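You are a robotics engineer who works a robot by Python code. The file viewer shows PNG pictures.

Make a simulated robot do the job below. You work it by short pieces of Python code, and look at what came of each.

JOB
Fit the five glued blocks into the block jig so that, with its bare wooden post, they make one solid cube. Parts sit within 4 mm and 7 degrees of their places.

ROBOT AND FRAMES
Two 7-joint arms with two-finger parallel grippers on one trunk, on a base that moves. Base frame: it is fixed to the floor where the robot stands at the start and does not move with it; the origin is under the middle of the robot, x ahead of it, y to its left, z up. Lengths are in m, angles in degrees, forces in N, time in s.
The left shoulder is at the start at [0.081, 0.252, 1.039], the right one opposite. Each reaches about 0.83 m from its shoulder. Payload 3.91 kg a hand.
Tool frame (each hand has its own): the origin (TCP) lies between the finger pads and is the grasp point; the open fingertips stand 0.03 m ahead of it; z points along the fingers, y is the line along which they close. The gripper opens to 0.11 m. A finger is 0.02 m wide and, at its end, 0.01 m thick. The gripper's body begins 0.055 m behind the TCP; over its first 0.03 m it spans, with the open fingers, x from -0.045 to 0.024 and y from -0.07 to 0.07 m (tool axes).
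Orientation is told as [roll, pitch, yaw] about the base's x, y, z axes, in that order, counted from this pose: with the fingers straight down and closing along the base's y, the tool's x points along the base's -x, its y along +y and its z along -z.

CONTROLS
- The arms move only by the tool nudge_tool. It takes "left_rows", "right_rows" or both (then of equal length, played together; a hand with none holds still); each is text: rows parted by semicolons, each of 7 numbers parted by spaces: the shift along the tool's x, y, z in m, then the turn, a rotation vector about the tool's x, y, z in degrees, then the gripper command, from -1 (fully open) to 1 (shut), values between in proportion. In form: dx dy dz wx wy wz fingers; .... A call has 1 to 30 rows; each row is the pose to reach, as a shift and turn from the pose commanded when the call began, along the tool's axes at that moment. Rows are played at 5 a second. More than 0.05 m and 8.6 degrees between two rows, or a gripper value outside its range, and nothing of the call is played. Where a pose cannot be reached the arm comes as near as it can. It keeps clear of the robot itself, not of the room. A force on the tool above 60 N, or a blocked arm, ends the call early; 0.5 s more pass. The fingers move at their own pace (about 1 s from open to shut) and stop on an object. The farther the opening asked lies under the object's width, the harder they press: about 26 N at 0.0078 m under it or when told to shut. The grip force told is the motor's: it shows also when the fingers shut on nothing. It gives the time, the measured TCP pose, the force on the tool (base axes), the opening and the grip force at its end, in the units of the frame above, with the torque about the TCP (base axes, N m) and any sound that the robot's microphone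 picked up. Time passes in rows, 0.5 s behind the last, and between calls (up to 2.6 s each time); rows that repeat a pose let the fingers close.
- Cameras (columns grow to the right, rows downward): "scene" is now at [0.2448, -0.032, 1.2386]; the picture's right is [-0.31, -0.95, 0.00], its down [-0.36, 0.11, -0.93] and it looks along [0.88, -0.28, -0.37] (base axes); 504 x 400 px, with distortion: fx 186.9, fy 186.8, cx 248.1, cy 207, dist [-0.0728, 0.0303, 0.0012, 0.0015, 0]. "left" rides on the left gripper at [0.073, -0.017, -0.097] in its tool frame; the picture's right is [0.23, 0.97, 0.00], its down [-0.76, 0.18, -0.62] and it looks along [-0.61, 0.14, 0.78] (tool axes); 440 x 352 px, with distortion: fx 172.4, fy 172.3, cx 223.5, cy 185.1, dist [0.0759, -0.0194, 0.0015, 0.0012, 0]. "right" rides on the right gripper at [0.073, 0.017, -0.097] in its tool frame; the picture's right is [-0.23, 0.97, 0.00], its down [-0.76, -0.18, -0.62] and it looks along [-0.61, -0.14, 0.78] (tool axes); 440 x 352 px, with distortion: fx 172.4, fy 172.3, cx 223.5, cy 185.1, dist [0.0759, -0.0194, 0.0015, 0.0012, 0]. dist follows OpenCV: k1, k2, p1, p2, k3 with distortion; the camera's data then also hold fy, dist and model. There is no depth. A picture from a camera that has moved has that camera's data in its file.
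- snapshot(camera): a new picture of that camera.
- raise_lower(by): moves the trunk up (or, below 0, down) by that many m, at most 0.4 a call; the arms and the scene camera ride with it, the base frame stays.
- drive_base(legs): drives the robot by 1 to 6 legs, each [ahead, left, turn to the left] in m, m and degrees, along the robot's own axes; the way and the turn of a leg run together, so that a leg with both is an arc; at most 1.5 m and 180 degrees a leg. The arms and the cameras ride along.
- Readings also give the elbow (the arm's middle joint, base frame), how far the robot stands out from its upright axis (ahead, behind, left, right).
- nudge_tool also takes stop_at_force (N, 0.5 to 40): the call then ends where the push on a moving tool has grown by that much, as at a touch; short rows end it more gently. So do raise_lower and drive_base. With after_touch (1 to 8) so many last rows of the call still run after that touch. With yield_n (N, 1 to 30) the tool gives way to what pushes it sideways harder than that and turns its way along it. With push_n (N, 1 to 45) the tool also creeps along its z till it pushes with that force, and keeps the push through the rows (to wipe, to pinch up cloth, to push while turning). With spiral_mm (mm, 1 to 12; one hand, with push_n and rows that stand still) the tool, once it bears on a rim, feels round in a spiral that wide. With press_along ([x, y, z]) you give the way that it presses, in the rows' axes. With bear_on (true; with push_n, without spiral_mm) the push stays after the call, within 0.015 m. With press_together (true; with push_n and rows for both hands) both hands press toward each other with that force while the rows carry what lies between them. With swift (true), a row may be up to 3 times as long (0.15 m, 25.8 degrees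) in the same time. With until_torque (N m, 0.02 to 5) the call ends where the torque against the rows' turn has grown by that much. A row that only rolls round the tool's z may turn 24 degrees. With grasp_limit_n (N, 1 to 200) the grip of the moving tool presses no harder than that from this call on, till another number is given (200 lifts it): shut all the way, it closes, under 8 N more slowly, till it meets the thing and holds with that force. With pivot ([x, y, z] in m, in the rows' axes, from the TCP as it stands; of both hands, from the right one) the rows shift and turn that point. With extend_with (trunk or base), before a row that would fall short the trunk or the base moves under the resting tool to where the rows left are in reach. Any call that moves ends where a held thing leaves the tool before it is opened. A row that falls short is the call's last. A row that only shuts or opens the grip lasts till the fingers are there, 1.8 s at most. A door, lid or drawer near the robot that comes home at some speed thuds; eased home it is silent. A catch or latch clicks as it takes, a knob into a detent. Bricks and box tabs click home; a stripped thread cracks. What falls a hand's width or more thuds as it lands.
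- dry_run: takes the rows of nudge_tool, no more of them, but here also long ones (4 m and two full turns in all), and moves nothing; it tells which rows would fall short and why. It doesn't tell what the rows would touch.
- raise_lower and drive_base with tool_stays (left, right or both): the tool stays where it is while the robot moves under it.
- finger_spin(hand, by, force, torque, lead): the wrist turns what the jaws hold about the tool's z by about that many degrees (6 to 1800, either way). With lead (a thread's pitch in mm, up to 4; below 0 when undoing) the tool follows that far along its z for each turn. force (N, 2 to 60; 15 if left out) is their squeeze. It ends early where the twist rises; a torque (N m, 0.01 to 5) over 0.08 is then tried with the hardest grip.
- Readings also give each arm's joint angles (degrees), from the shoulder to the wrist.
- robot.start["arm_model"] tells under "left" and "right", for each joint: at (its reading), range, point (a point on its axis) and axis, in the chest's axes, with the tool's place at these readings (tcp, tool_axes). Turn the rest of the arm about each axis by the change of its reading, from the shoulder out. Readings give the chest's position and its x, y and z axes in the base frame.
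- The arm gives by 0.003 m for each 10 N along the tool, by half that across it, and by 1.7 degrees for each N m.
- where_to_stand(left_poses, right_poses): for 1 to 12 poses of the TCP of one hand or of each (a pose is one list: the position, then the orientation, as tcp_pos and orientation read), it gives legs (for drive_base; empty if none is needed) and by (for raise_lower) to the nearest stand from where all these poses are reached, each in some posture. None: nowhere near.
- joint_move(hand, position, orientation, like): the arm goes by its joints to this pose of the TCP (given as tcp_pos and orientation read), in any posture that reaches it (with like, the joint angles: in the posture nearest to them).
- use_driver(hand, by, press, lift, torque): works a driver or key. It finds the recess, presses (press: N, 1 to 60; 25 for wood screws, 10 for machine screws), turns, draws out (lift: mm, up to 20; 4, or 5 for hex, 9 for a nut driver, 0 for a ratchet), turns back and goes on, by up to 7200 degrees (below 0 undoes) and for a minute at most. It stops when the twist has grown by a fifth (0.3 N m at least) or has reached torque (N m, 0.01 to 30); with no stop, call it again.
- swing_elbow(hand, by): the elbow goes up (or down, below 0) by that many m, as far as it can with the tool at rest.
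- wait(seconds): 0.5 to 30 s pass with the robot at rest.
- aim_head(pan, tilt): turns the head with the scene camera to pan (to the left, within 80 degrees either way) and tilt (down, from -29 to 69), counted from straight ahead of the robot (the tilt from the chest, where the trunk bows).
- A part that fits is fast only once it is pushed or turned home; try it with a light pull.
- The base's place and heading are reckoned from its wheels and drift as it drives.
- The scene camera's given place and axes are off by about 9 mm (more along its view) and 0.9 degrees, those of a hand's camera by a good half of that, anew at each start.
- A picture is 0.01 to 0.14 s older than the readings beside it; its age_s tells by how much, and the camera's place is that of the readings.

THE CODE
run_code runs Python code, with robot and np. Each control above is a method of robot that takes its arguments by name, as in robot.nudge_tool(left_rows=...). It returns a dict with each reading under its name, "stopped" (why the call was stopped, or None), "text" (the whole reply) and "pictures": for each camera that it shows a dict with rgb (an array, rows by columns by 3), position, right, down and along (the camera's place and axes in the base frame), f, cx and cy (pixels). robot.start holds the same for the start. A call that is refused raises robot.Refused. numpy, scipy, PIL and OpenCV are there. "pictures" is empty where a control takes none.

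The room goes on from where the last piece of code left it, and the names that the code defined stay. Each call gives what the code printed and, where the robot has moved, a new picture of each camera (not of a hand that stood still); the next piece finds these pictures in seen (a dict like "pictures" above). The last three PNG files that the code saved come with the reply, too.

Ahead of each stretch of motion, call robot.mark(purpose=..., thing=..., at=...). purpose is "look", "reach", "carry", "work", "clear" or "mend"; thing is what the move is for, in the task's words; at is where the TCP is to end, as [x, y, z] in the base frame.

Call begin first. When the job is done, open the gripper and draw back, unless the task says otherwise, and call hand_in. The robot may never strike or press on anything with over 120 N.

Request:
begin()

```text
The code runs in /workdir/runs/start0.
time: 0.0
left_tcp_pos: [0.3661, -0.0005, 1.1443]
left_orientation: [0.0, -0.1, 0.1]
left_force: [-0.3, -1.0, -0.4]
left_ft_torque: [0.0, -0.01, -0.02]
left_grip_width: 0.11
left_grip_force: 0.0
left_joint angles: [148.4, 8.2, -63.9, 93.7, -60.7, 115.2, -81.9]
left_elbow: [0.3786, 0.2729, 1.1915]
right_tcp_pos: [0.3322, -0.3757, 1.0876]
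right_orientation: [0.0, 0.0, 0.0]
right_force: [0.7, -0.6, -0.5]
right_ft_torque: [0.02, -0.02, 0.0]
right_grip_width: 0.1099
right_grip_force: 0.1
right_joint angles: [30.2, 109.3, 39.9, 121.0, -53.1, 107.9, -135.3]
right_elbow: [0.1116, -0.5593, 1.1647]
trunk travel left (down, up): [-0.3, 0.214]
robot x, y, heading: [0.0002, 0.0012, 0.1]
stands out: [0.45, 0.316, 0.339, 0.637]
chest position: [0.064, -0.0004, 1.0496]
chest axes: [[0.8328, 0.0, -0.5536], [0.0, 1.0, 0.0], [0.5536, 0.0, 0.8328]]
head pan, tilt: [-17.8, 22.0]
at 0 s; pictures: scene, right, left
```

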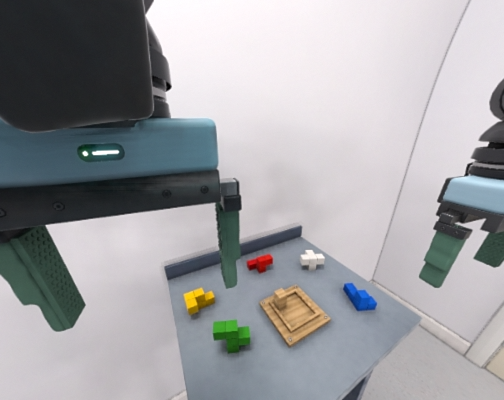

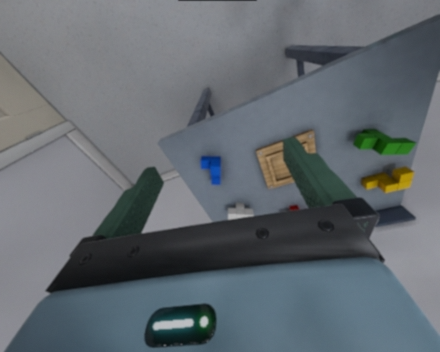

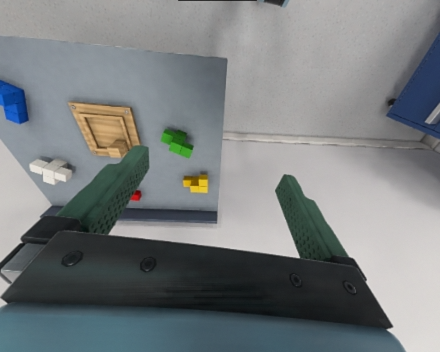

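```python
import cv2, json
from PIL import Image
print(robot.start.keys())
for k,v in robot.start.items():
    if k not in ('pictures',): print(k, v if k!='text' else '')
for c,p in robot.start['pictures'].items():
    print(c, {k:(v if k!='rgb' else v.shape) for k,v in p.items()})
def up(img, box, s, name):
    x0,y0,x1,y1=box
    im=cv2.resize(img[y0:y1,x0:x1],None,fx=s,fy=s,interpolation=cv2.INTER_CUBIC)
    Image.fromarray(im).save(name)
P=robot.start['pictures']
up(P['scene']['rgb'],(160,220,420,400),5,'a.png')
up(P['left']['rgb'],(0,60,240,230),5,'b.png')
up(P['right']['rgb'],(180,100,440,240),5,'c.png')
```

```text
dict_keys(['stopped', 'text', 'time', 'left_tcp_pos', 'left_orientation', 'left_force', 'left_ft_torque', 'left_grip_width', 'left_grip_force', 'left_joint angles', 'left_elbow', 'right_tcp_pos', 'right_orientation', 'right_force', 'right_ft_torque', 'right_grip_width', 'right_grip_force', 'right_joint angles', 'right_elbow', 'trunk travel left (down, up)', 'robot x, y, heading', 'stands out', 'chest position', 'chest axes', 'head pan, tilt', 'pictures', 'arm_model'])
stopped None
text 
time 0.0
left_tcp_pos [0.3661, -0.0005, 1.1443]
left_orientation [0.0, -0.1, 0.1]
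left_force [-0.3, -1.0, -0.4]
left_ft_torque [0.0, -0.01, -0.02]
left_grip_width 0.11
left_grip_force 0.0
left_joint angles [148.4, 8.2, -63.9, 93.7, -60.7, 115.2, -81.9]
left_elbow [0.3786, 0.2729, 1.1915]
right_tcp_pos [0.3322, -0.3757, 1.0876]
right_orientation [0.0, 0.0, 0.0]
right_force [0.7, -0.6, -0.5]
right_ft_torque [0.02, -0.02, 0.0]
right_grip_width 0.1099
right_grip_force 0.1
right_joint angles [30.2, 109.3, 39.9, 121.0, -53.1, 107.9, -135.3]
right_elbow [0.1116, -0.5593, 1.1647]
trunk travel left (down, up) [-0.3, 0.214]
robot x, y, heading [0.0002, 0.0012, 0.1]
stands out [0.45, 0.316, 0.339, 0.637]
chest position [0.064, -0.0004, 1.0496]
chest axes [[0.8328, 0.0, -0.5536], [0.0, 1.0, 0.0], [0.5536, 0.0, 0.8328]]
head pan, tilt [-17.8, 22.0]
arm_model {'left': {'at': [148.45, 8.19, -63.9, 93.71, -60.68, 115.16, -81.95], 'range': [[-66.0, 170.0], [-23.0, 147.0], [-147.0, 147.0], [2.0, 144.0], [-164.0, 164.0], [-115.0, 115.0], [-172.0, 172.0]], 'point': [[0.02, 0.182, 0.0], [0.02, 0.252, 0.0], [0.0717, 0.2662, 0.0842], [0.1831, 0.2728, 0.2909], [0.1645, 0.1872, 0.3447], [0.0933, 0.0, 0.404], [0.1238, 0.0, 0.3583]], 'axis': [[0.0, -1.0, 0.0], [-0.8522, 0.0, 0.5233], [-0.5179, -0.1425, -0.8435], [0.7981, -0.4355, -0.4165], [0.3408, 0.8962, -0.284], [0.824, -0.1394, 0.5491], [-0.5545, 0.0002, 0.8322]], 'slides': [False, False, False, False, False, False, False], 'tcp': [0.1987, 0.0, 0.2459], 'tool_axes': [[-0.8322, -0.0007, -0.5545], [-0.0005, 1.0, -0.0005], [0.5545, -0.0002, -0.8322]]}, 'right': {'at': [30.16, 109.33, 39.94, 121.04, -53.12, 107.9, -135.32], 'range': [[-66.0, 170.0], [-23.0, 147.0], [-147.0, 147.0], [2.0, 144.0], [-164.0, 164.0], [-115.0, 115.0], [-172.0, 172.0]], 'point': [[0.02, -0.182, 0.0], [0.02, -0.252, 0.0], [0.0034, -0.3462, 0.0286], [-0.0246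, -0.5597, 0.1225], [0.0153, -0.5149, 0.206], [0.0974, -0.3752, 0.3379], [0.1279, -0.3752, 0.2921]], 'axis': [[0.0, -1.0, 0.0], [-0.8646, 0.0, -0.5025], [-0.1663, -0.9436, 0.2861], [-0.9186, 0.2537, 0.303], [0.3929, 0.6686, 0.6313], [-0.5852, 0.7114, -0.3892], [0.5542, 0.0005, -0.8324]], 'slides': [False, False, False, False, False, False, False], 'tcp': [0.2027, -0.3751, 0.1797], 'tool_axes': [[-0.8324, 0.0004, -0.5542], [0.0001, 1.0, 0.0006], [0.5542, 0.0005, -0.8324]]}}
scene {'position': array([ 0.2448, -0.032 ,  1.2386]), 'right': array([-0.3057, -0.9521,  0.    ]), 'down': array([-0.3568,  0.1146, -0.9271]), 'along': array([ 0.8827, -0.2835, -0.3747]), 'f': 186.9, 'cx': 248.1, 'cy': 207.0, 'fy': 186.8, 'dist': array([-0.0728,  0.0303,  0.0012,  0.0015,  0.    ]), 'model': 'radial', 'age_s': 0.016, 'rgb': (400, 504, 3)}
right {'position': array([ 0.2596, -0.3574,  1.1846]), 'right': array([ 0.227 ,  0.9738, -0.0012]), 'down': array([ 0.7622, -0.1768,  0.6227]), 'along': array([ 0.6063, -0.1423, -0.7824]), 'f': 172.4, 'cx': 223.5, 'cy': 185.1, 'fy': 172.3, 'dist': array([ 0.0759, -0.0194,  0.0015,  0.0012,  0.    ]), 'model': 'radial', 'age_s': 0.032, 'rgb': (352, 440, 3)}
left {'position': array([ 0.2925, -0.0179,  1.2421]), 'right': array([-2.292e-01,  9.734e-01,  2.000e-04]), 'down': array([0.7602, 0.1789, 0.6246]), 'along': array([ 0.608 ,  0.1433, -0.7809]), 'f': 172.4, 'cx': 223.5, 'cy': 185.1, 'fy': 172.3, 'dist': array([ 0.0759, -0.0194,  0.0015,  0.0012,  0.    ]), 'model': 'radial', 'age_s': 0.026, 'rgb': (352, 440, 3)}
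at 0 s; pictures: a.png, b.png, c.png
```

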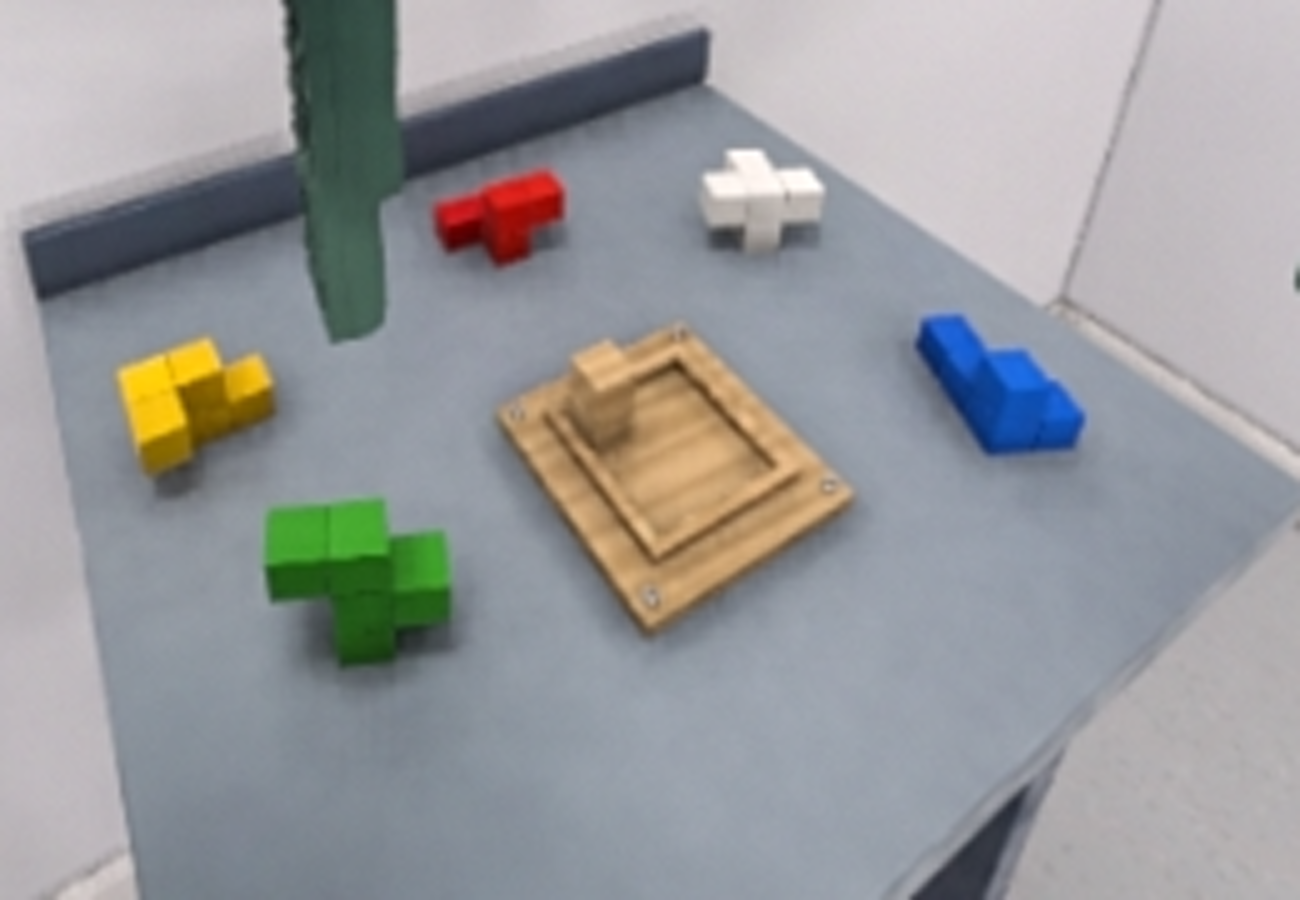

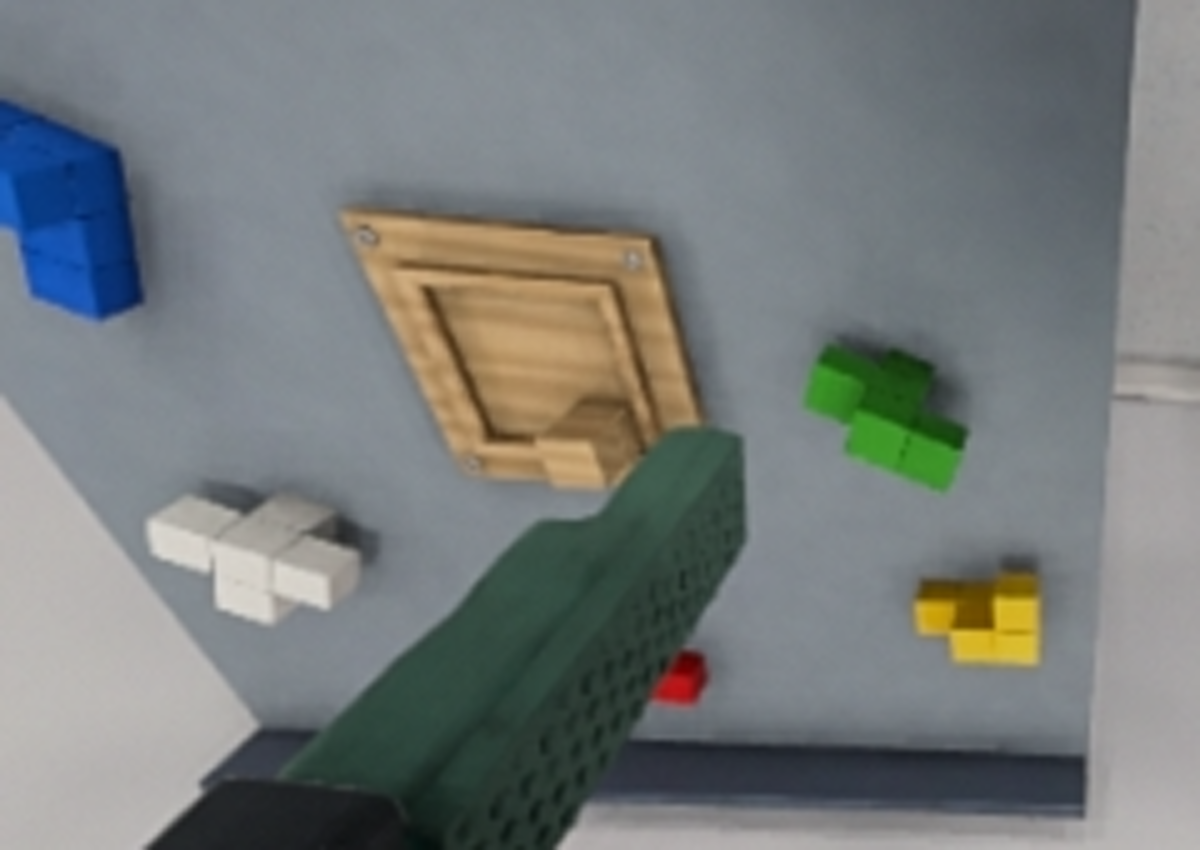

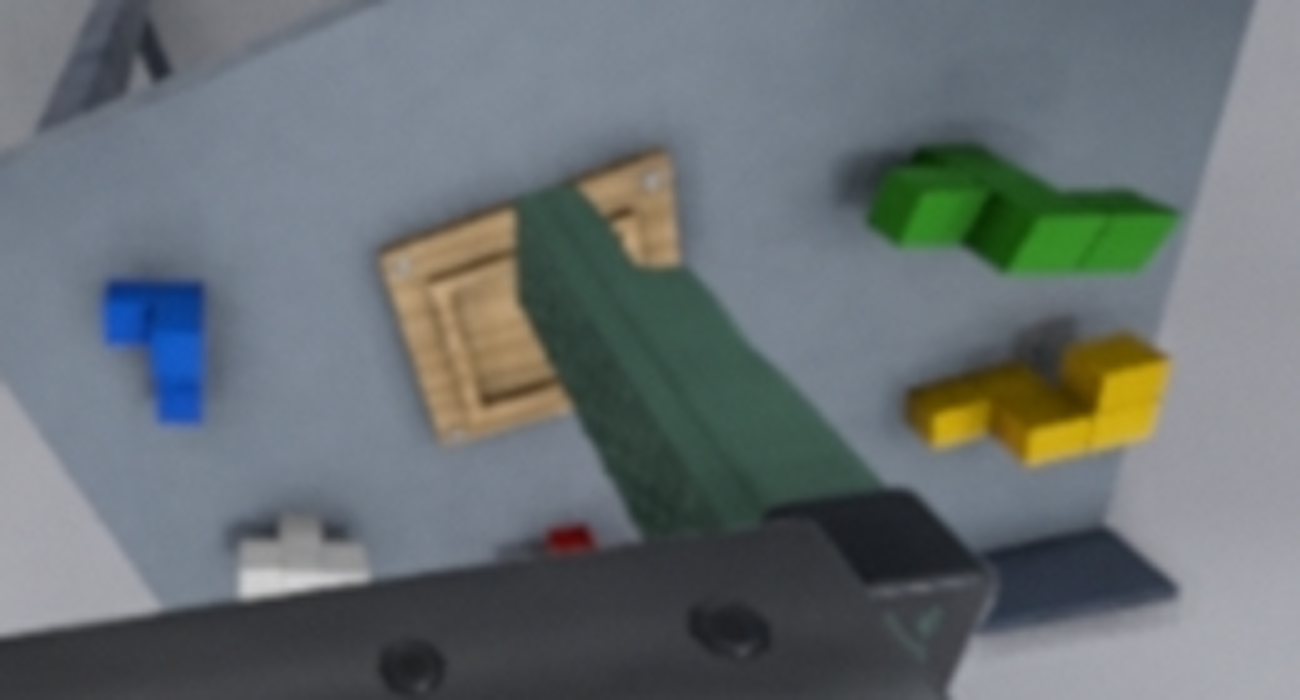

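```python
from scipy.spatial.transform import Rotation as Rot
from scipy.optimize import least_squares
def Kd(p): return np.array([[p['f'],0,p['cx']],[0,p.get('fy',p['f']),p['cy']],[0,0,1.]]), np.array(p['dist'],float)
def Rc(p):
    M=np.array([p['right'],p['down'],p['along']],float).T
    u,s,vt=np.linalg.svd(M); return u@vt
def ray(p,uv):
    K,d=Kd(p)
    n=cv2.undistortPointsIter(np.array([[uv]],float),K,d,None,None,(3,100,1e-9))[0,0]
    r=Rc(p)@np.array([n[0],n[1],1]); return np.array(p['position'],float), r/np.linalg.norm(r)
def proj(p,X):
    X=np.atleast_2d(np.array(X,float)); K,d=Kd(p)
    c=(X-np.array(p['position']))@Rc(p)
    x=c[:,0]/c[:,2]; y=c[:,1]/c[:,2]; r2=x*x+y*y
    k=1+d[0]*r2+d[1]*r2*r2+d[4]*r2**3
    xd=x*k+2*d[2]*x*y+d[3]*(r2+2*x*x); yd=y*k+d[2]*(r2+2*y*y)+2*d[3]*x*y
    return np.stack([K[0,0]*xd+K[0,2],K[1,1]*yd+K[1,2]],1)
def tri(obs):
    A=np.zeros((3,3));b=np.zeros(3)
    for p,uv in obs:
        o,r=ray(p,uv);M=np.eye(3)-np.outer(r,r);A+=M;b+=M@o
    X=np.linalg.solve(A,b)
    return X,[np.round(proj(p,X)[0]-uv,1) for p,uv in obs]
def onz(p,uv,z):
    o,r=ray(p,uv); return o+r*(z-o[2])/r[2]
S=lambda x,y:(160+(x+.5)/5-.5,220+(y+.5)/5-.5)
L=lambda x,y:(0+(x+.5)/5-.5,60+(y+.5)/5-.5)
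R_=lambda x,y:(180+(x+.5)/5-.5,100+(y+.5)/5-.5)
s,l,r=P['scene'],P['left'],P['right']
np.set_printoptions(precision=4,suppress=True,linewidth=160)
print('screw near-left',tri([(s,S(651,596)),(l,L(632,260)),(r,R_(652,180))]))
print('screw near-right',tri([(s,S(829,486)),(l,L(366,236)),(r,R_(402,265))]))
print('screw far-right',tri([(s,S(680,334)),(l,L(472,464)),(r,R_(456,433))]))
print('green top',tri([(s,S(268,509)),(l,L(946,491)),(r,R_(1140,272))]))
print('green top',tri([(s,S(384,500)),(l,L(846,454)),(r,R_(1003,272))]))
print('post top',tri([(s,S(572,353)),(l,L(606,489))]))
print('post top',tri([(s,S(610,340)),(l,L(553,486))]))
print('table far left',tri([(s,S(42,298)),(l,L(1086,757))]))
print('table far right',tri([(s,S(706,84)),(l,L(261,728))]))
```

```text
screw near-left (array([ 0.4639, -0.206 ,  0.8115]), [array([2.9, 2.3]), array([ 2.2, -0.2]), array([0.4, 3.4])])
screw near-right (array([ 0.4819, -0.3171,  0.8121]), [array([3.1, 2.5]), array([ 2.7, -0.3]), array([0.7, 3.8])])
screw far-right (array([ 0.5939, -0.2981,  0.8122]), [array([2.2, 2. ]), array([ 2.4, -0.5]), array([0.6, 3.3])])
green top (array([ 0.5161, -0.0473,  0.87  ]), [array([2.4, 1.7]), array([ 2. , -0.4]), array([0.5, 3.1])])
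green top (array([ 0.5065, -0.095 ,  0.8688]), [array([2.3, 1.6]), array([ 2.2, -0.9]), array([0.4, 3.7])])
post top (array([ 0.516 , -0.1792,  0.9238]), [array([ 0.6, -0.8]), array([ 1.1, -0.4])])
post top (array([ 0.523 , -0.2018,  0.9181]), [array([ 0.7, -1.1]), array([ 1.5, -0.5])])
table far left (array([0.7194, 0.0623, 0.8389]), [array([ 0.9, -0.6]), array([ 0.9, -0.2])])
table far right (array([ 0.7328, -0.3857,  0.8957]), [array([ 0.2, -0.3]), array([ 0.6, -0.3])])
at 0 s; pictures: none, as the robot has not moved
```

```python
def crop(img,c,h,s):
    x,y=int(c[0]),int(c[1])
    pad=cv2.copyMakeBorder(img,h,h,h,h,cv2.BORDER_CONSTANT)
    return cv2.resize(pad[y:y+2*h,x:x+2*h],None,fx=s,fy=s,interpolation=cv2.INTER_LANCZOS4)
def gam(im,g=0.7): return (255*(im/255.)**g).astype(np.uint8)
cs={'yellow':(199,301),'green':(232,335),'red':(260,263),'white':(312,260),'blue':(360,297),'post':(281,299)}
ims=[gam(crop(s['rgb'],c,22,11)) for c in cs.values()]
Image.fromarray(np.vstack([np.hstack(ims[:3]),np.hstack(ims[3:])])).save('a.png')
cl={'yellow':(195,183),'green':(177,143),'red':(136,195),'white':(51,171),'blue':(14,102),'post':(118,148)}
ims=[gam(crop(l['rgb'],c,24,10)) for c in cl.values()]
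Image.fromarray(np.vstack([np.hstack(ims[:3]),np.hstack(ims[3:])])).save('b.png')
```

```text
at 0 s; pictures: a.png, b.png
```

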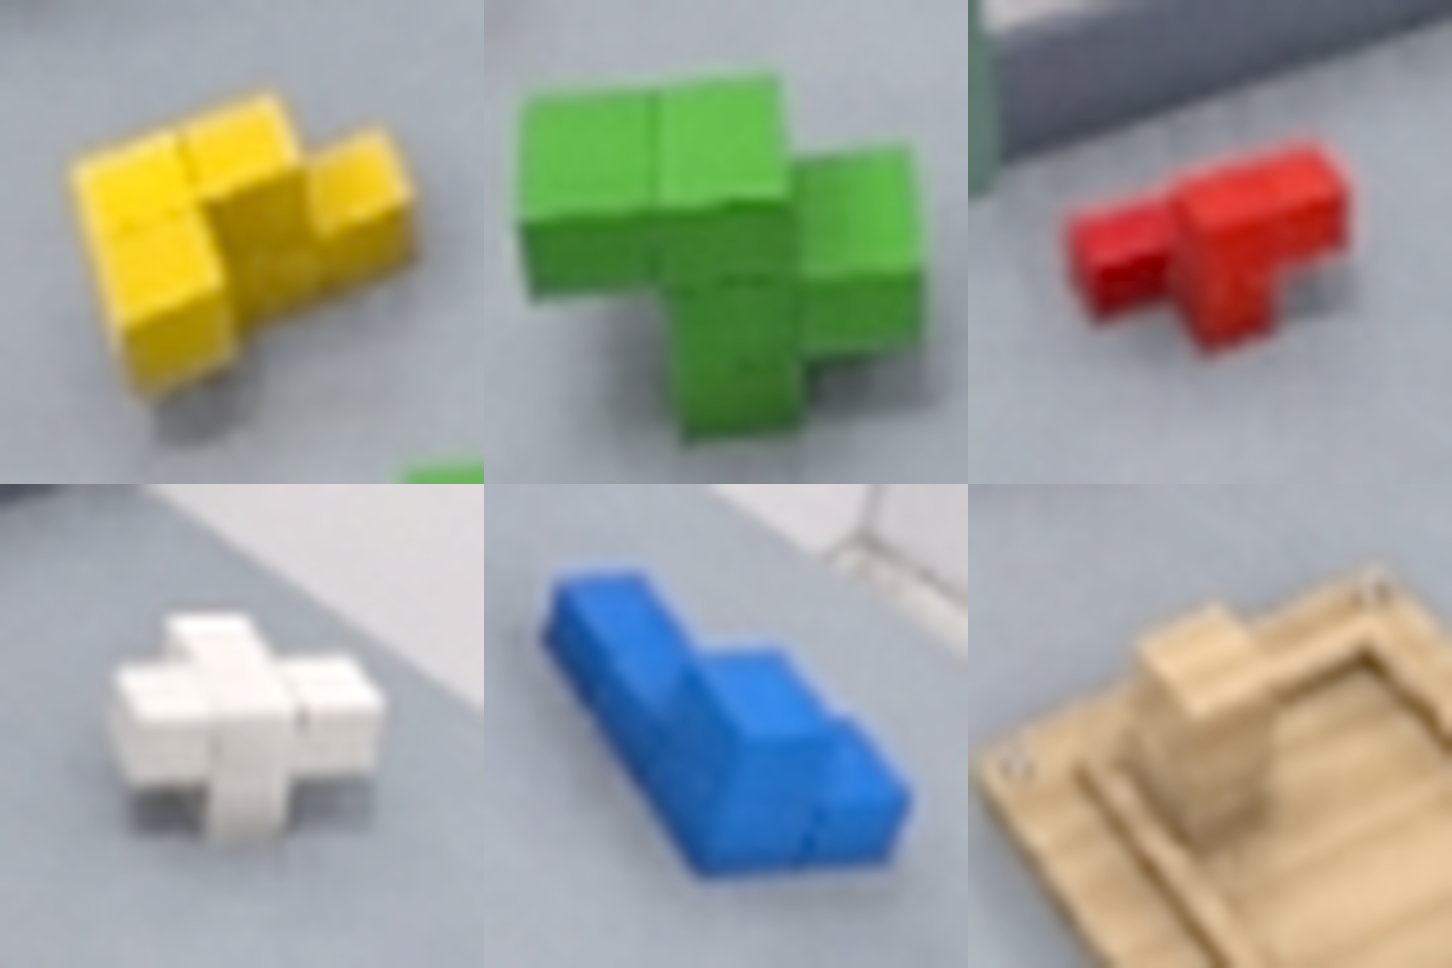

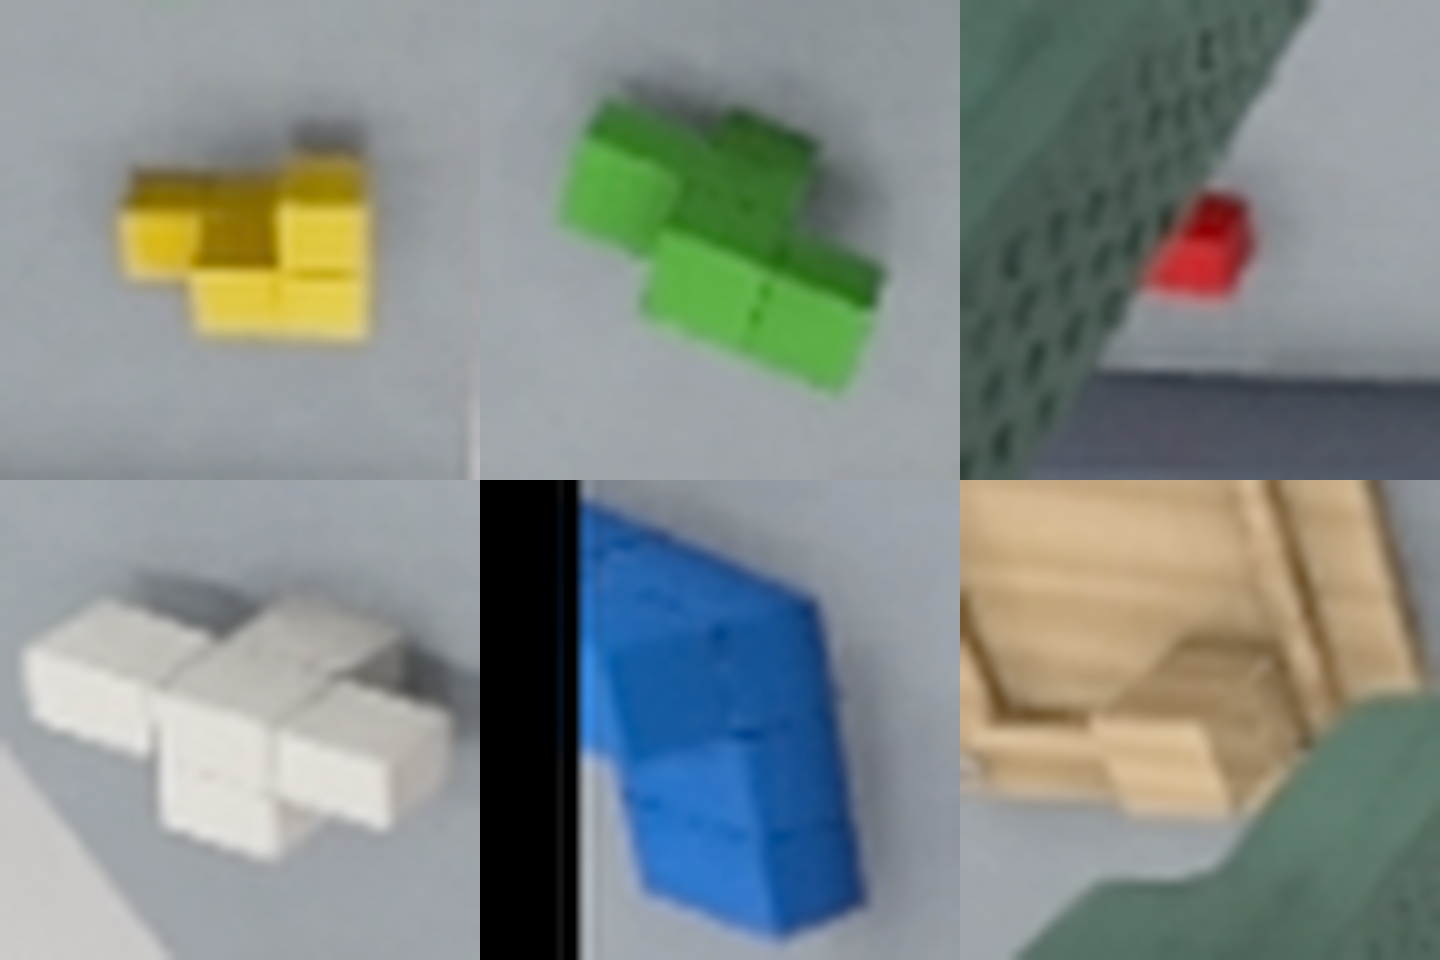

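```python
import itertools
# local axes: a = right (as seen from robot), b = away, z up  (right handed)
shapes={'yellow':[(0,-1,1),(0,0,1),(1,0,1),(1,0,0),(2,0,0)],
'white':[(0,0,0),(0,0,1),(-1,0,1),(1,0,1),(0,1,1)],
'red':[(0,0,0),(0,0,1),(1,0,1),(0,1,0),(-1,1,0)],
'green':[(0,0,0),(0,0,1),(0,0,2),(-1,0,2),(1,0,1)],
'blue':[(0,0,0),(0,1,0),(0,2,0),(1,0,0),(0,0,1)]}
rots=[np.round(m).astype(int) for m in Rot.create_group('O').as_matrix()]
def solve(shapes,post):
    pl={}
    for n,c in shapes.items():
        d={}
        for M in sorted(rots,key=lambda M:-M[2,2]):
            q=np.array(c)@M.T
            for t in itertools.product(range(-3,6),repeat=3):
                w=q+t
                if w.min()>=0 and w.max()<=2:
                    fs=frozenset(map(tuple,w.tolist()))
                    if not fs&post: d.setdefault(fs,[]).append((M,t))
        pl[n]=d
    allc=sorted(set(itertools.product(range(3),repeat=3))-post)
    sols=[]
    def rec(used,rem,cur):
        if not rem: sols.append(dict(cur));return
        c=next(x for x in allc if x not in used)
        for n in rem:
            for fs in pl[n]:
                if c in fs and not fs&used: rec(used|fs,[m for m in rem if m!=n],cur+[(n,fs)])
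    rec(frozenset(),list(shapes),[])
    return sols,pl
def show(so,post):
    g={c:n[0].upper() for n,fs in so.items() for c in fs}; g.update({c:'P' for c in post})
    for b in (2,1,0): print('   '.join(''.join(g[(a,b,z)] for a in range(3)) for z in range(3)))
post=frozenset({(0,2,0),(0,2,1)})
sols,pl=solve(shapes,post)
print(len(sols))
for so in sols:
    show(so,post)
    print({n:[(int(M[2,2]),int(round(np.degrees(np.arctan2(M[1,0],M[0,0])))),t) for M,t in pl[n][fs]] for n,fs in so.items()})
```

```text
1
PBB   PRB   WYY
RRB   WRY   WWY
RGB   GGY   WGG
{'red': [(1, 90, (1, 1, 0)), (0, -90, (1, 1, 0))], 'green': [(1, 180, (1, 0, 0))], 'white': [(1, -90, (0, 1, 1)), (0, 90, (1, 1, 2))], 'blue': [(1, 180, (2, 2, 0))], 'yellow': [(1, -90, (2, 2, 1))]}
at 0 s; pictures: none, as the robot has not moved
```

```python
lib = r'''
import numpy as np, cv2, itertools
from PIL import Image
from scipy.spatial.transform import Rotation as Rot
from scipy.optimize import least_squares
from scipy.ndimage import map_coordinates, gaussian_filter
def Rz(a):
    a=np.radians(a);c,s=np.cos(a),np.sin(a);return np.array([[c,-s,0],[s,c,0],[0,0,1.]])
def corr_cam(p,e):
    # e: 3 shifts (m) and 3 turns (rad) in camera axes
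    R=Rc(p); q=dict(p); q['position']=np.array(p['position'])+R@e[:3]
    R2=R@Rot.from_rotvec(e[3:6]).as_matrix(); q['right'],q['down'],q['along']=R2[:,0],R2[:,1],R2[:,2]
    return q
def poly_edges(cells):
    # feature edges: (p0,p1,offset) in cell units; offset = direction in which a shrink moves the edge
    cs=set(map(tuple,cells)); E=[]
    seen_=set()
    for c in cs:
        for ax in range(3):
            u,v=[i for i in range(3) if i!=ax]
            for du in (0,1):
                for dv in (0,1):
                    k=list(c);k[u]+=du;k[v]+=dv;key=(ax,tuple(k))
                    if key in seen_: continue
                    seen_.add(key)
                    occ=[]
                    for iu in (-1,0):
                        for iv in (-1,0):
                            m=list(k);m[u]+=iu;m[v]+=iv
                            if tuple(m) in cs: occ.append((2*iu+1,2*iv+1))
                    if len(occ) in (1,3):
                        o=np.zeros(3); sm=np.sum(occ,0); o[u],o[v]=sm
                        p0=np.array(k,float)-[.5,.5,0]; p1=p0.copy();p1[ax]+=1
                        E.append((p0,p1,o,len(occ)))
    return E
def hits(o,X,boxes,eps=0.0006):
    # boxes: list of (R,t,lo,hi); True where the segment o->X is blocked
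    out=np.zeros(len(X),bool)
    for R,t,lo,hi in boxes:
        oo=(o-t)@R; d=(X-t)@R-oo; d=np.where(abs(d)<1e-12,1e-12,d)
        t0=(lo+eps-oo)/d; t1=(hi-eps-oo)/d
        a=np.minimum(t0,t1).max(1); b=np.maximum(t0,t1).min(1)
        out|=(a<b)&(a<1)&(b>0)
    return out
'''
exec(lib)
def C(org,off,pts): return [((org[0]+(x-off[0]+.5)/11-.5,org[1]+(y-off[1]+.5)/11-.5),c) for (x,y),c in pts]
obs={'yellow':C((177,279),(0,0),[((72,165),(-.5,.5,2)),((275,92),(1.5,.5,2)),((115,322),(-.5,-1.5,2)),((385,128),(2.5,.5,1)),((418,262),(2.5,-.5,0))]),
'green':C((210,313),(484,0),[((527,98),(-1.5,.5,3)),((780,72),(.5,.5,3)),((682,442),(-.5,-.5,0)),((803,432),(.5,-.5,0)),((912,146),(1.5,.5,2))]),
'red':C((238,241),(968,0),[((1320,143),(1.5,.5,2)),((1210,354),(-.5,-.5,0)),((1098,323),(-1.5,.5,0)),((1066,217),(-1.5,1.5,1))]),
'white':C((290,238),(0,484),[((166,617),(-.5,1.5,2)),((245,614),(.5,1.5,2)),((115,667),(-1.5,.5,2)),((352,657),(1.5,.5,2)),((208,843),(-.5,-.5,0))]),
'blue':C((338,275),(484,484),[((556,578),(-.5,2.5,1)),((643,573),(.5,2.5,1)),((700,880),(-.5,-.5,0)),((890,866),(1.5,-.5,0)),((780,650),(.5,.5,2))])}
def CL(org,off,pts): return [((org[0]+(x-off[0]+.5)/10-.5,org[1]+(y-off[1]+.5)/10-.5),c) for (x,y),c in pts]
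obsl={'yellow':CL((171,159),(0,0),[((370,340),(-.5,.5,2)),((195,335),(1.5,.5,2)),((368,203),(-.5,-1.5,2)),((124,278),(2.5,.5,1))]),
'green':CL((153,119),(480,0),[((843,396),(-1.5,.5,3)),((640,315),(.5,.5,3)),((820,145),(-.5,-.5,0)),((737,106),(.5,-.5,0)),((558,222),(1.5,.5,2))]),
'white':CL((27,147),(0,480),[((278,862),(-.5,1.5,2)),((162,826),(.5,1.5,2)),((388,831),(-1.5,.5,2)),((32,718),(1.5,.5,2))]),
'blue':CL((-10,78),(480,480),[((778,942),(-.5,2.5,1)),((645,890),(.5,2.5,1)),((820,600),(-.5,-.5,0))]),'red':[]}
obsr={'green':[(R_(1140,272),(-1.5,.5,3)),(R_(1003,272),(.5,.5,3))],'blue':[(R_(200,424),(-.5,2.5,1)),(R_(158,424),(.5,2.5,1)),(R_(203,281),(-.5,-.5,0)),(R_(106,281),(1.5,-.5,0))],
 'yellow':[(R_(1150,442),(-.5,.5,2)),(R_(1030,466),(1.5,.5,2)),(R_(933,450),(2.5,.5,1))],'red':[],'white':[]}
names=list(shapes)
scr=[[(0,S(651,596)),(1,L(632,260)),(2,R_(652,180))],[(0,S(829,486)),(1,L(366,236)),(2,R_(402,265))],[(0,S(680,334)),(1,L(472,464)),(2,R_(456,433))],[(0,S(517,413))]]
sg=[(-1,-1),(1,-1),(1,1),(-1,1)]
def res(x):
    z0,sz=x[:2]; cams=[corr_cam(p,x[2+6*i:8+6*i]) for i,p in enumerate((s,l,r))]
    out=[x[2:5]/.006,x[5:8]/.009,x[8:11]/.003,x[11:14]/.005,x[14:17]/.003,x[17:20]/.005]
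    for i,n in enumerate(names):
        px,py,ya=x[20+3*i:23+3*i]
        for cam,ob in zip(cams,(obs,obsl,obsr)):
            for uv,c in ob[n]:
                out.append((proj(cam,Rz(ya)@(np.array(c)*sz)+[px,py,z0])[0]-uv)/.4)
    jx,jy,ja,hs,zs=x[35:40]
    for o,g in zip(scr,sg):
        for ci,uv in o: out.append((proj(cams[ci],Rz(ja)@np.array([g[0]*hs,g[1]*hs,zs])+[jx,jy,z0])[0]-uv)/.3)
    return np.concatenate(out)
x0=np.r_[.795,.025,np.zeros(18),.62,0,-90,.68,-.38,-110,.7,-.2,-90,.51,-.09,-100,.5,-.45,-100,.53,-.25,-81,.056,.01]
o=least_squares(res,x0,x_scale='jac');x=o.x
print(x[:2],x[2:20].reshape(3,6),dict(zip(names,x[20:35].reshape(5,3))),x[35:],np.sqrt(np.mean(o.fun**2)),sep='\n')
print(np.sqrt(np.diag(np.linalg.inv(o.jac.T@o.jac))))
xinit=x.copy()
```

```text
[0.7926 0.0248]
[[ 0.0078 -0.0013 -0.0017 -0.0151  0.0035  0.0124]
 [ 0.0025 -0.0031  0.0019  0.0025  0.0048  0.0043]
 [ 0.0002  0.004  -0.0006 -0.0011 -0.0024 -0.0019]]
{'yellow': array([  0.6267,   0.0021, -80.707 ]), 'white': array([   0.6604,   -0.4012, -105.5577]), 'red': array([  0.7088,  -0.2349, -86.3857]), 'green': array([   0.4947,   -0.081 , -102.8184]), 'blue': array([   0.4818,   -0.4327, -103.7776])}
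[  0.5272  -0.2528 -80.5796   0.0568   0.0133]
0.702057720156578
[0.0063 0.0004 0.003  0.0028 0.0025 0.0041 0.0041 0.0032 0.0027 0.0024 0.0022 0.0036 0.0034 0.0031 0.003  0.0024 0.0023 0.0039 0.0037 0.0032 0.0057 0.0034
 0.6113 0.0062 0.0042 0.9339 0.0069 0.0029 1.5032 0.004  0.0026 0.5841 0.004  0.0044 0.4439 0.0043 0.0026 0.2577 0.0008 0.001 ]
at 0 s; pictures: none, as the robot has not moved
```

```python
lib2=r'''
R0=np.diag([-1.,1,-1])
def Rtool(o): return Rot.from_euler('xyz',o,degrees=True).as_matrix()@R0
def fk(q,st,side='right',full=False):
    m=robot.start['arm_model'][side]
    R=np.eye(3);t=np.zeros(3);pts=[]
    for i in range(7):
        a=np.array(m['axis'][i]);a=a/np.linalg.norm(a);p=np.array(m['point'][i])
        pts.append(R@p+t)
        Ri=Rot.from_rotvec(a*np.radians(q[i]-m['at'][i])).as_matrix()
        t=R@(p-Ri@p)+t;R=R@Ri
    Cx=np.array(st['chest axes']).T;c=np.array(st['chest position'])
    X=Cx@(R@np.array(m['tcp'])+t)+c; Rt=Cx@R@np.array(m['tool_axes']).T
    if full: return X,Rt,[Cx@p+c for p in pts]
    return X,Rt
def ik(X,o,q0,st,side='right',w=1e-3):
    m=robot.start['arm_model'][side];rg=np.array(m['range']);Rt=Rtool(o)
    def f(q):
        a,b=fk(q,st,side);return np.r_[(a-X)*1000,np.degrees(Rot.from_matrix(b@Rt.T).as_rotvec())*3,(q-q0)*w*np.array([1,1,1,1,1,1,.1])]
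    r=least_squares(f,np.clip(q0,rg[:,0]+.1,rg[:,1]-.1),bounds=(rg[:,0],rg[:,1]))
    return r.x,np.linalg.norm(r.fun[:6])
'''
exec(lib2)
st=robot.start
q0=np.array(st['right_joint angles'])
print(fk(q0,st,full=True))
tg={'blue':(.482,-.433,.85),'red':(.709,-.235,.85),'yellow':(.627,.002,.85),'green':(.495,-.081,.875),'white':(.66,-.401,.85),'jig':(.527,-.253,.87)}
for n,X in tg.items():
    q,e=ik(np.array(X),[0,0,60],q0+[0,0,0,0,0,0,60],st,w=1e-2);print(n,np.round(q),round(e,1))
for n,X in tg.items():
    print(n,robot.where_to_stand(right_poses=[list(X)+[0,0,60]])['text'])
print(robot.where_to_stand(right_poses=[list(X)+[0,0,60] for X in tg.values()]))
```

```text
(array([ 0.3323, -0.3756,  1.0871]), array([[-1.    ,  0.0014,  0.0007],
       [ 0.0014,  1.    ,  0.0017],
       [-0.0007,  0.0016, -1.    ]]), [array([ 0.0807, -0.1824,  1.0385]), array([ 0.0807, -0.2524,  1.0385]), array([ 0.0826, -0.3466,  1.0715]), array([ 0.1112, -0.5602,  1.1651]), array([ 0.1907, -0.5155,  1.2126]), array([ 0.3322, -0.376 ,  1.2771]), array([ 0.3323, -0.3759,  1.2221])])
blue [   4.  147.   -7.  123.  -95.   25. -172.] 68.3
red [ -46.  147.   71.   81.  -98.   68. -172.] 89.0
yellow [ -59.  147.   90.   98.  -97.   62. -172.] 118.6
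green [ -53.  147.   90.  109.  -87.   84. -164.] 26.9
white [ -19.  147.   20.   94.  -91.   37. -172.] 100.7
jig [ -47.  132.   81.  109.  -90.   87. -172.] 32.6
blue legs: []
by: 0.0
red legs: [[0.0, 0.0, 30.0]]
by: 0.0
yellow legs: [[0.075, 0.15, 0.0]]
by: 0.0
green legs: []
by: 0.0
white legs: [[0.0, 0.0, 30.0]]
by: 0.0
jig legs: []
by: 0.0
{'stopped': None, 'text': 'legs: [[0.0, 0.0, 30.0]]\nby: 0.0', 'legs': [[0.0, 0.0, 30.0]], 'by': 0.0, 'pictures': {}}
at 0 s; pictures: scene
```

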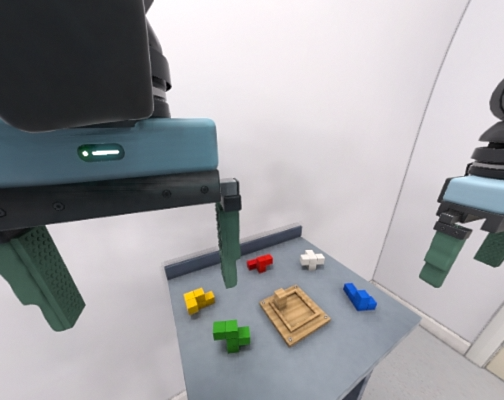

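```python
cams0=[corr_cam(p,xinit[2+6*i:8+6*i]) for i,p in enumerate((s,l,r))]
z0=xinit[0]
print('near-left',onz(cams0[1],(227,57),z0),'near-right',onz(cams0[2],(160,141),z0),onz(cams0[0],(421,318),z0))
print('far',onz(cams0[0],S(42,298),z0),onz(cams0[0],S(706,84),z0))
print('legs',onz(cams0[2],(207,90),0),onz(cams0[2],(287,52),0),onz(cams0[2],(300,75),0))
print('base in pics',onz(cams0[2],(215,0),0.25),onz(cams0[1],(270,3),0.25))
up(r['rgb'],(120,0,440,200),4,'a.png')
def sweep(X,st,psis=(-270,-225,-180,-135,-90,-45,0,45)):
    out=[]
    for ps in psis:
        q,e=ik(np.array(X),[0,0,ps],np.array([40,80,30,90,-50,80,-135-ps*0.9]),st,w=1e-2);out.append((ps,np.round(q).astype(int).tolist(),round(e,1)))
    return out
for n in ('blue','jig','green'):
    print(n)
    for o in sweep(tg[n],st): print('  ',o)
```

```text
near-left [ 0.309  -0.0013  0.7926] near-right [ 0.4017 -0.5494  0.7926] [ 0.4032 -0.5564  0.7926]
far [0.7617 0.0707 0.7926] [ 0.8493 -0.4837  0.7926]
legs [ 0.4451 -0.5084  0.    ] [ 0.3772 -0.0446  0.    ] [0.4991 0.028  0.    ]
base in pics [ 0.1423 -0.3666  0.25  ] [0.1378 0.1388 0.25  ]
blue
   (-270, [-7, 119, 24, 104, -72, 66, 117], np.float64(0.0))
   (-225, [-7, 119, 24, 104, -72, 66, 72], np.float64(0.0))
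   (-180, [-7, 119, 24, 104, -72, 66, 27], np.float64(0.0))
   (-135, [-7, 119, 24, 104, -72, 66, -18], np.float64(0.0))
   (-90, [-7, 119, 24, 104, -72, 66, -63], np.float64(0.0))
   (-45, [-7, 119, 24, 104, -72, 66, -108], np.float64(0.0))
   (0, [-7, 119, 24, 104, -72, 66, -153], np.float64(0.0))
   (45, [-10, 116, 31, 115, -90, 70, -172], np.float64(48.7))
jig
   (-270, [-18, 144, 39, 103, -62, 61, 135], np.float64(0.0))
   (-225, [-18, 144, 39, 103, -62, 61, 90], np.float64(0.0))
   (-180, [-18, 144, 39, 103, -62, 61, 45], np.float64(0.0))
   (-135, [-18, 144, 39, 103, -62, 61, 0], np.float64(0.0))
   (-90, [-18, 144, 39, 103, -62, 61, -45], np.float64(0.0))
   (-45, [-18, 144, 39, 103, -62, 61, -90], np.float64(0.0))
   (0, [-18, 144, 39, 103, -62, 61, -135], np.float64(0.0))
   (45, [-41, 132, 73, 103, -81, 82, -172], np.float64(0.1))
green
   (-270, [-53, 147, 90, 109, -87, 84, 166], np.float64(26.9))
   (-225, [-53, 147, 90, 109, -87, 84, 121], np.float64(26.9))
   (-180, [-53, 147, 90, 109, -87, 84, 76], np.float64(26.9))
   (-135, [-53, 147, 90, 109, -87, 84, 31], np.float64(26.8))
   (-90, [-53, 147, 90, 109, -87, 84, -14], np.float64(26.8))
   (-45, [-53, 147, 90, 109, -87, 84, -59], np.float64(26.8))
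   (0, [-53, 147, 90, 109, -87, 84, -104], np.float64(26.8))
   (45, [-53, 147, 90, 109, -87, 84, -149], np.float64(26.9))
at 0 s; pictures: a.png
```

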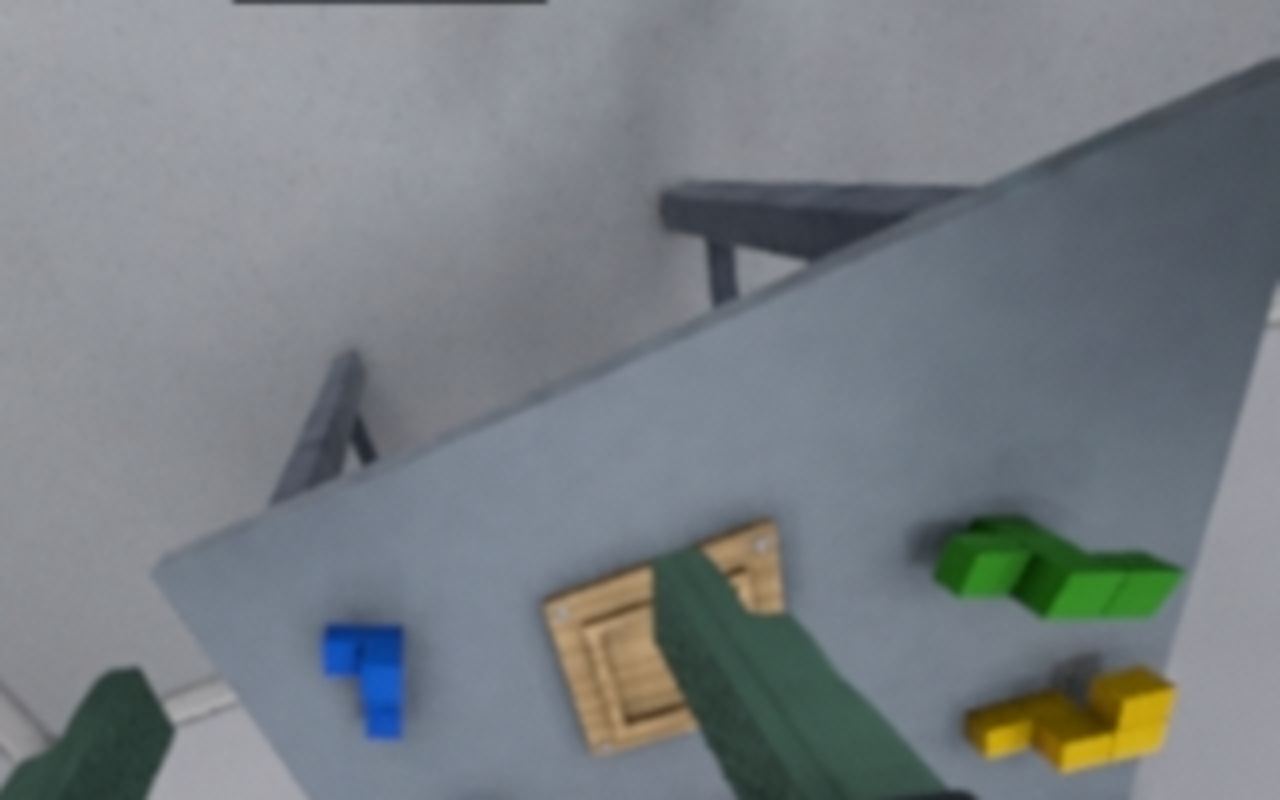

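```python
robot.mark(purpose="look",thing="blocks, block jig and the room round the base",at=[0.332,-0.376,1.088])
rr=robot.aim_head(pan=-28,tilt=52)
print(rr['text'])
```

```text
time: 1.1
left_tcp_pos: [0.3661, -0.0006, 1.1443]
left_orientation: [0.0, -0.1, 0.1]
left_force: [0.1, 0.1, 0.2]
left_ft_torque: [0.0, 0.03, 0.0]
left_grip_width: 0.11
left_grip_force: 0.1
left_joint angles: [148.4, 8.2, -63.9, 93.7, -60.7, 115.2, -81.9]
left_elbow: [0.3786, 0.2729, 1.1915]
right_tcp_pos: [0.3322, -0.3756, 1.0876]
right_orientation: [0.0, 0.0, 0.0]
right_force: [0.2, 0.2, 0.5]
right_ft_torque: [0.01, 0.03, -0.02]
right_grip_width: 0.1099
right_grip_force: 0.0
right_joint angles: [30.2, 109.3, 39.9, 121.0, -53.1, 107.9, -135.3]
right_elbow: [0.1116, -0.5593, 1.1647]
trunk travel left (down, up): [-0.3, 0.214]
robot x, y, heading: [0.0002, 0.0012, 0.1]
stands out: [0.45, 0.316, 0.339, 0.637]
chest position: [0.064, -0.0004, 1.0496]
chest axes: [[0.8328, 0.0, -0.5536], [0.0, 1.0, 0.0], [0.5536, 0.0, 0.8328]]
head pan, tilt: [-20.1, 28.7]
cut short: leg 1
at 1 s; pictures: scene
```

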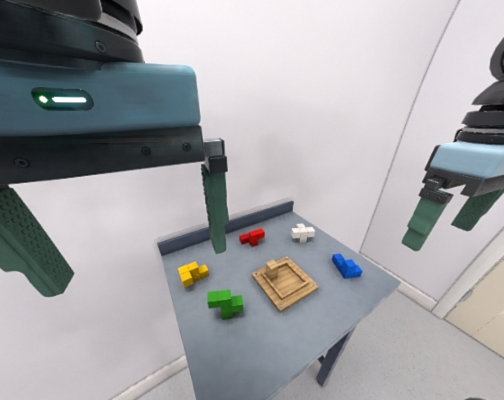

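```python
for nm,c in (('left',cams0[1]),('right',cams0[2])):
    for u in (0,60,120,180,220,257,272,288,340,400,439):
        print(nm,u,onz(c,(u,5),0)[:2],onz(c,(u,5),0.15)[:2],onz(c,(u,5),0.3)[:2])
up(l['rgb'],(140,0,340,70),6,'a.png')
up(r['rgb'],(140,0,440,70),4,'b.png')
s1=seen['scene']; print({k:v for k,v in s1.items() if k!='rgb'})
```

```text
left 0 [ 0.4073 -1.0867] [ 0.3932 -0.957 ] [ 0.379  -0.8274]
left 60 [ 0.3443 -0.8038] [ 0.3378 -0.7084] [ 0.3313 -0.613 ]
left 120 [ 0.275  -0.5262] [ 0.2769 -0.4644] [ 0.2788 -0.4025]
left 180 [ 0.2049 -0.2457] [ 0.2153 -0.2178] [ 0.2257 -0.19  ]
left 220 [ 0.1595 -0.0567] [ 0.1754 -0.0517] [ 0.1913 -0.0467]
left 257 [0.119  0.1189] [0.1398 0.1026] [0.1606 0.0863]
left 272 [0.1031 0.19  ] [0.1258 0.1651] [0.1485 0.1402]
left 288 [0.0864 0.2658] [0.1111 0.2317] [0.1358 0.1976]
left 340 [0.0331 0.5111] [0.0643 0.4473] [0.0955 0.3835]
left 400 [-0.0292  0.7924] [0.0095 0.6946] [0.0483 0.5967]
left 439 [-0.0742  0.9769] [-0.03    0.8567] [0.0142 0.7365]
right 0 [-0.0982 -1.3498] [-0.0527 -1.2245] [-0.0071 -1.0992]
right 60 [-0.0306 -1.0756] [ 0.0064 -0.9849] [ 0.0434 -0.8942]
right 120 [ 0.0291 -0.8046] [ 0.0586 -0.7482] [ 0.088  -0.6917]
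right 180 [ 0.0889 -0.5322] [ 0.1108 -0.5101] [ 0.1327 -0.4881]
right 220 [ 0.1306 -0.3502] [ 0.1472 -0.3511] [ 0.1639 -0.3521]
right 257 [ 0.1707 -0.1825] [ 0.1823 -0.2046] [ 0.1938 -0.2268]
right 272 [ 0.1873 -0.1148] [ 0.1968 -0.1455] [ 0.2062 -0.1762]
right 288 [ 0.2052 -0.043 ] [ 0.2124 -0.0827] [ 0.2196 -0.1225]
right 340 [0.2636 0.1885] [0.2635 0.1195] [0.2633 0.0505]
right 400 [0.3293 0.4533] [0.3208 0.3509] [0.3124 0.2484]
right 439 [0.3687 0.6279] [0.3552 0.5034] [0.3418 0.3789]
{'position': array([ 0.2411, -0.0352,  1.2265]), 'right': array([-0.3439, -0.939 ,  0.    ]), 'down': array([-0.4503,  0.1649, -0.8775]), 'along': array([ 0.824 , -0.3018, -0.4796]), 'f': 186.9, 'cx': 248.1, 'cy': 207.0, 'fy': 186.8, 'dist': array([-0.0728,  0.0303,  0.0012,  0.0015,  0.    ]), 'model': 'radial', 'age_s': 0.025}
at 1 s; pictures: a.png, b.png
```

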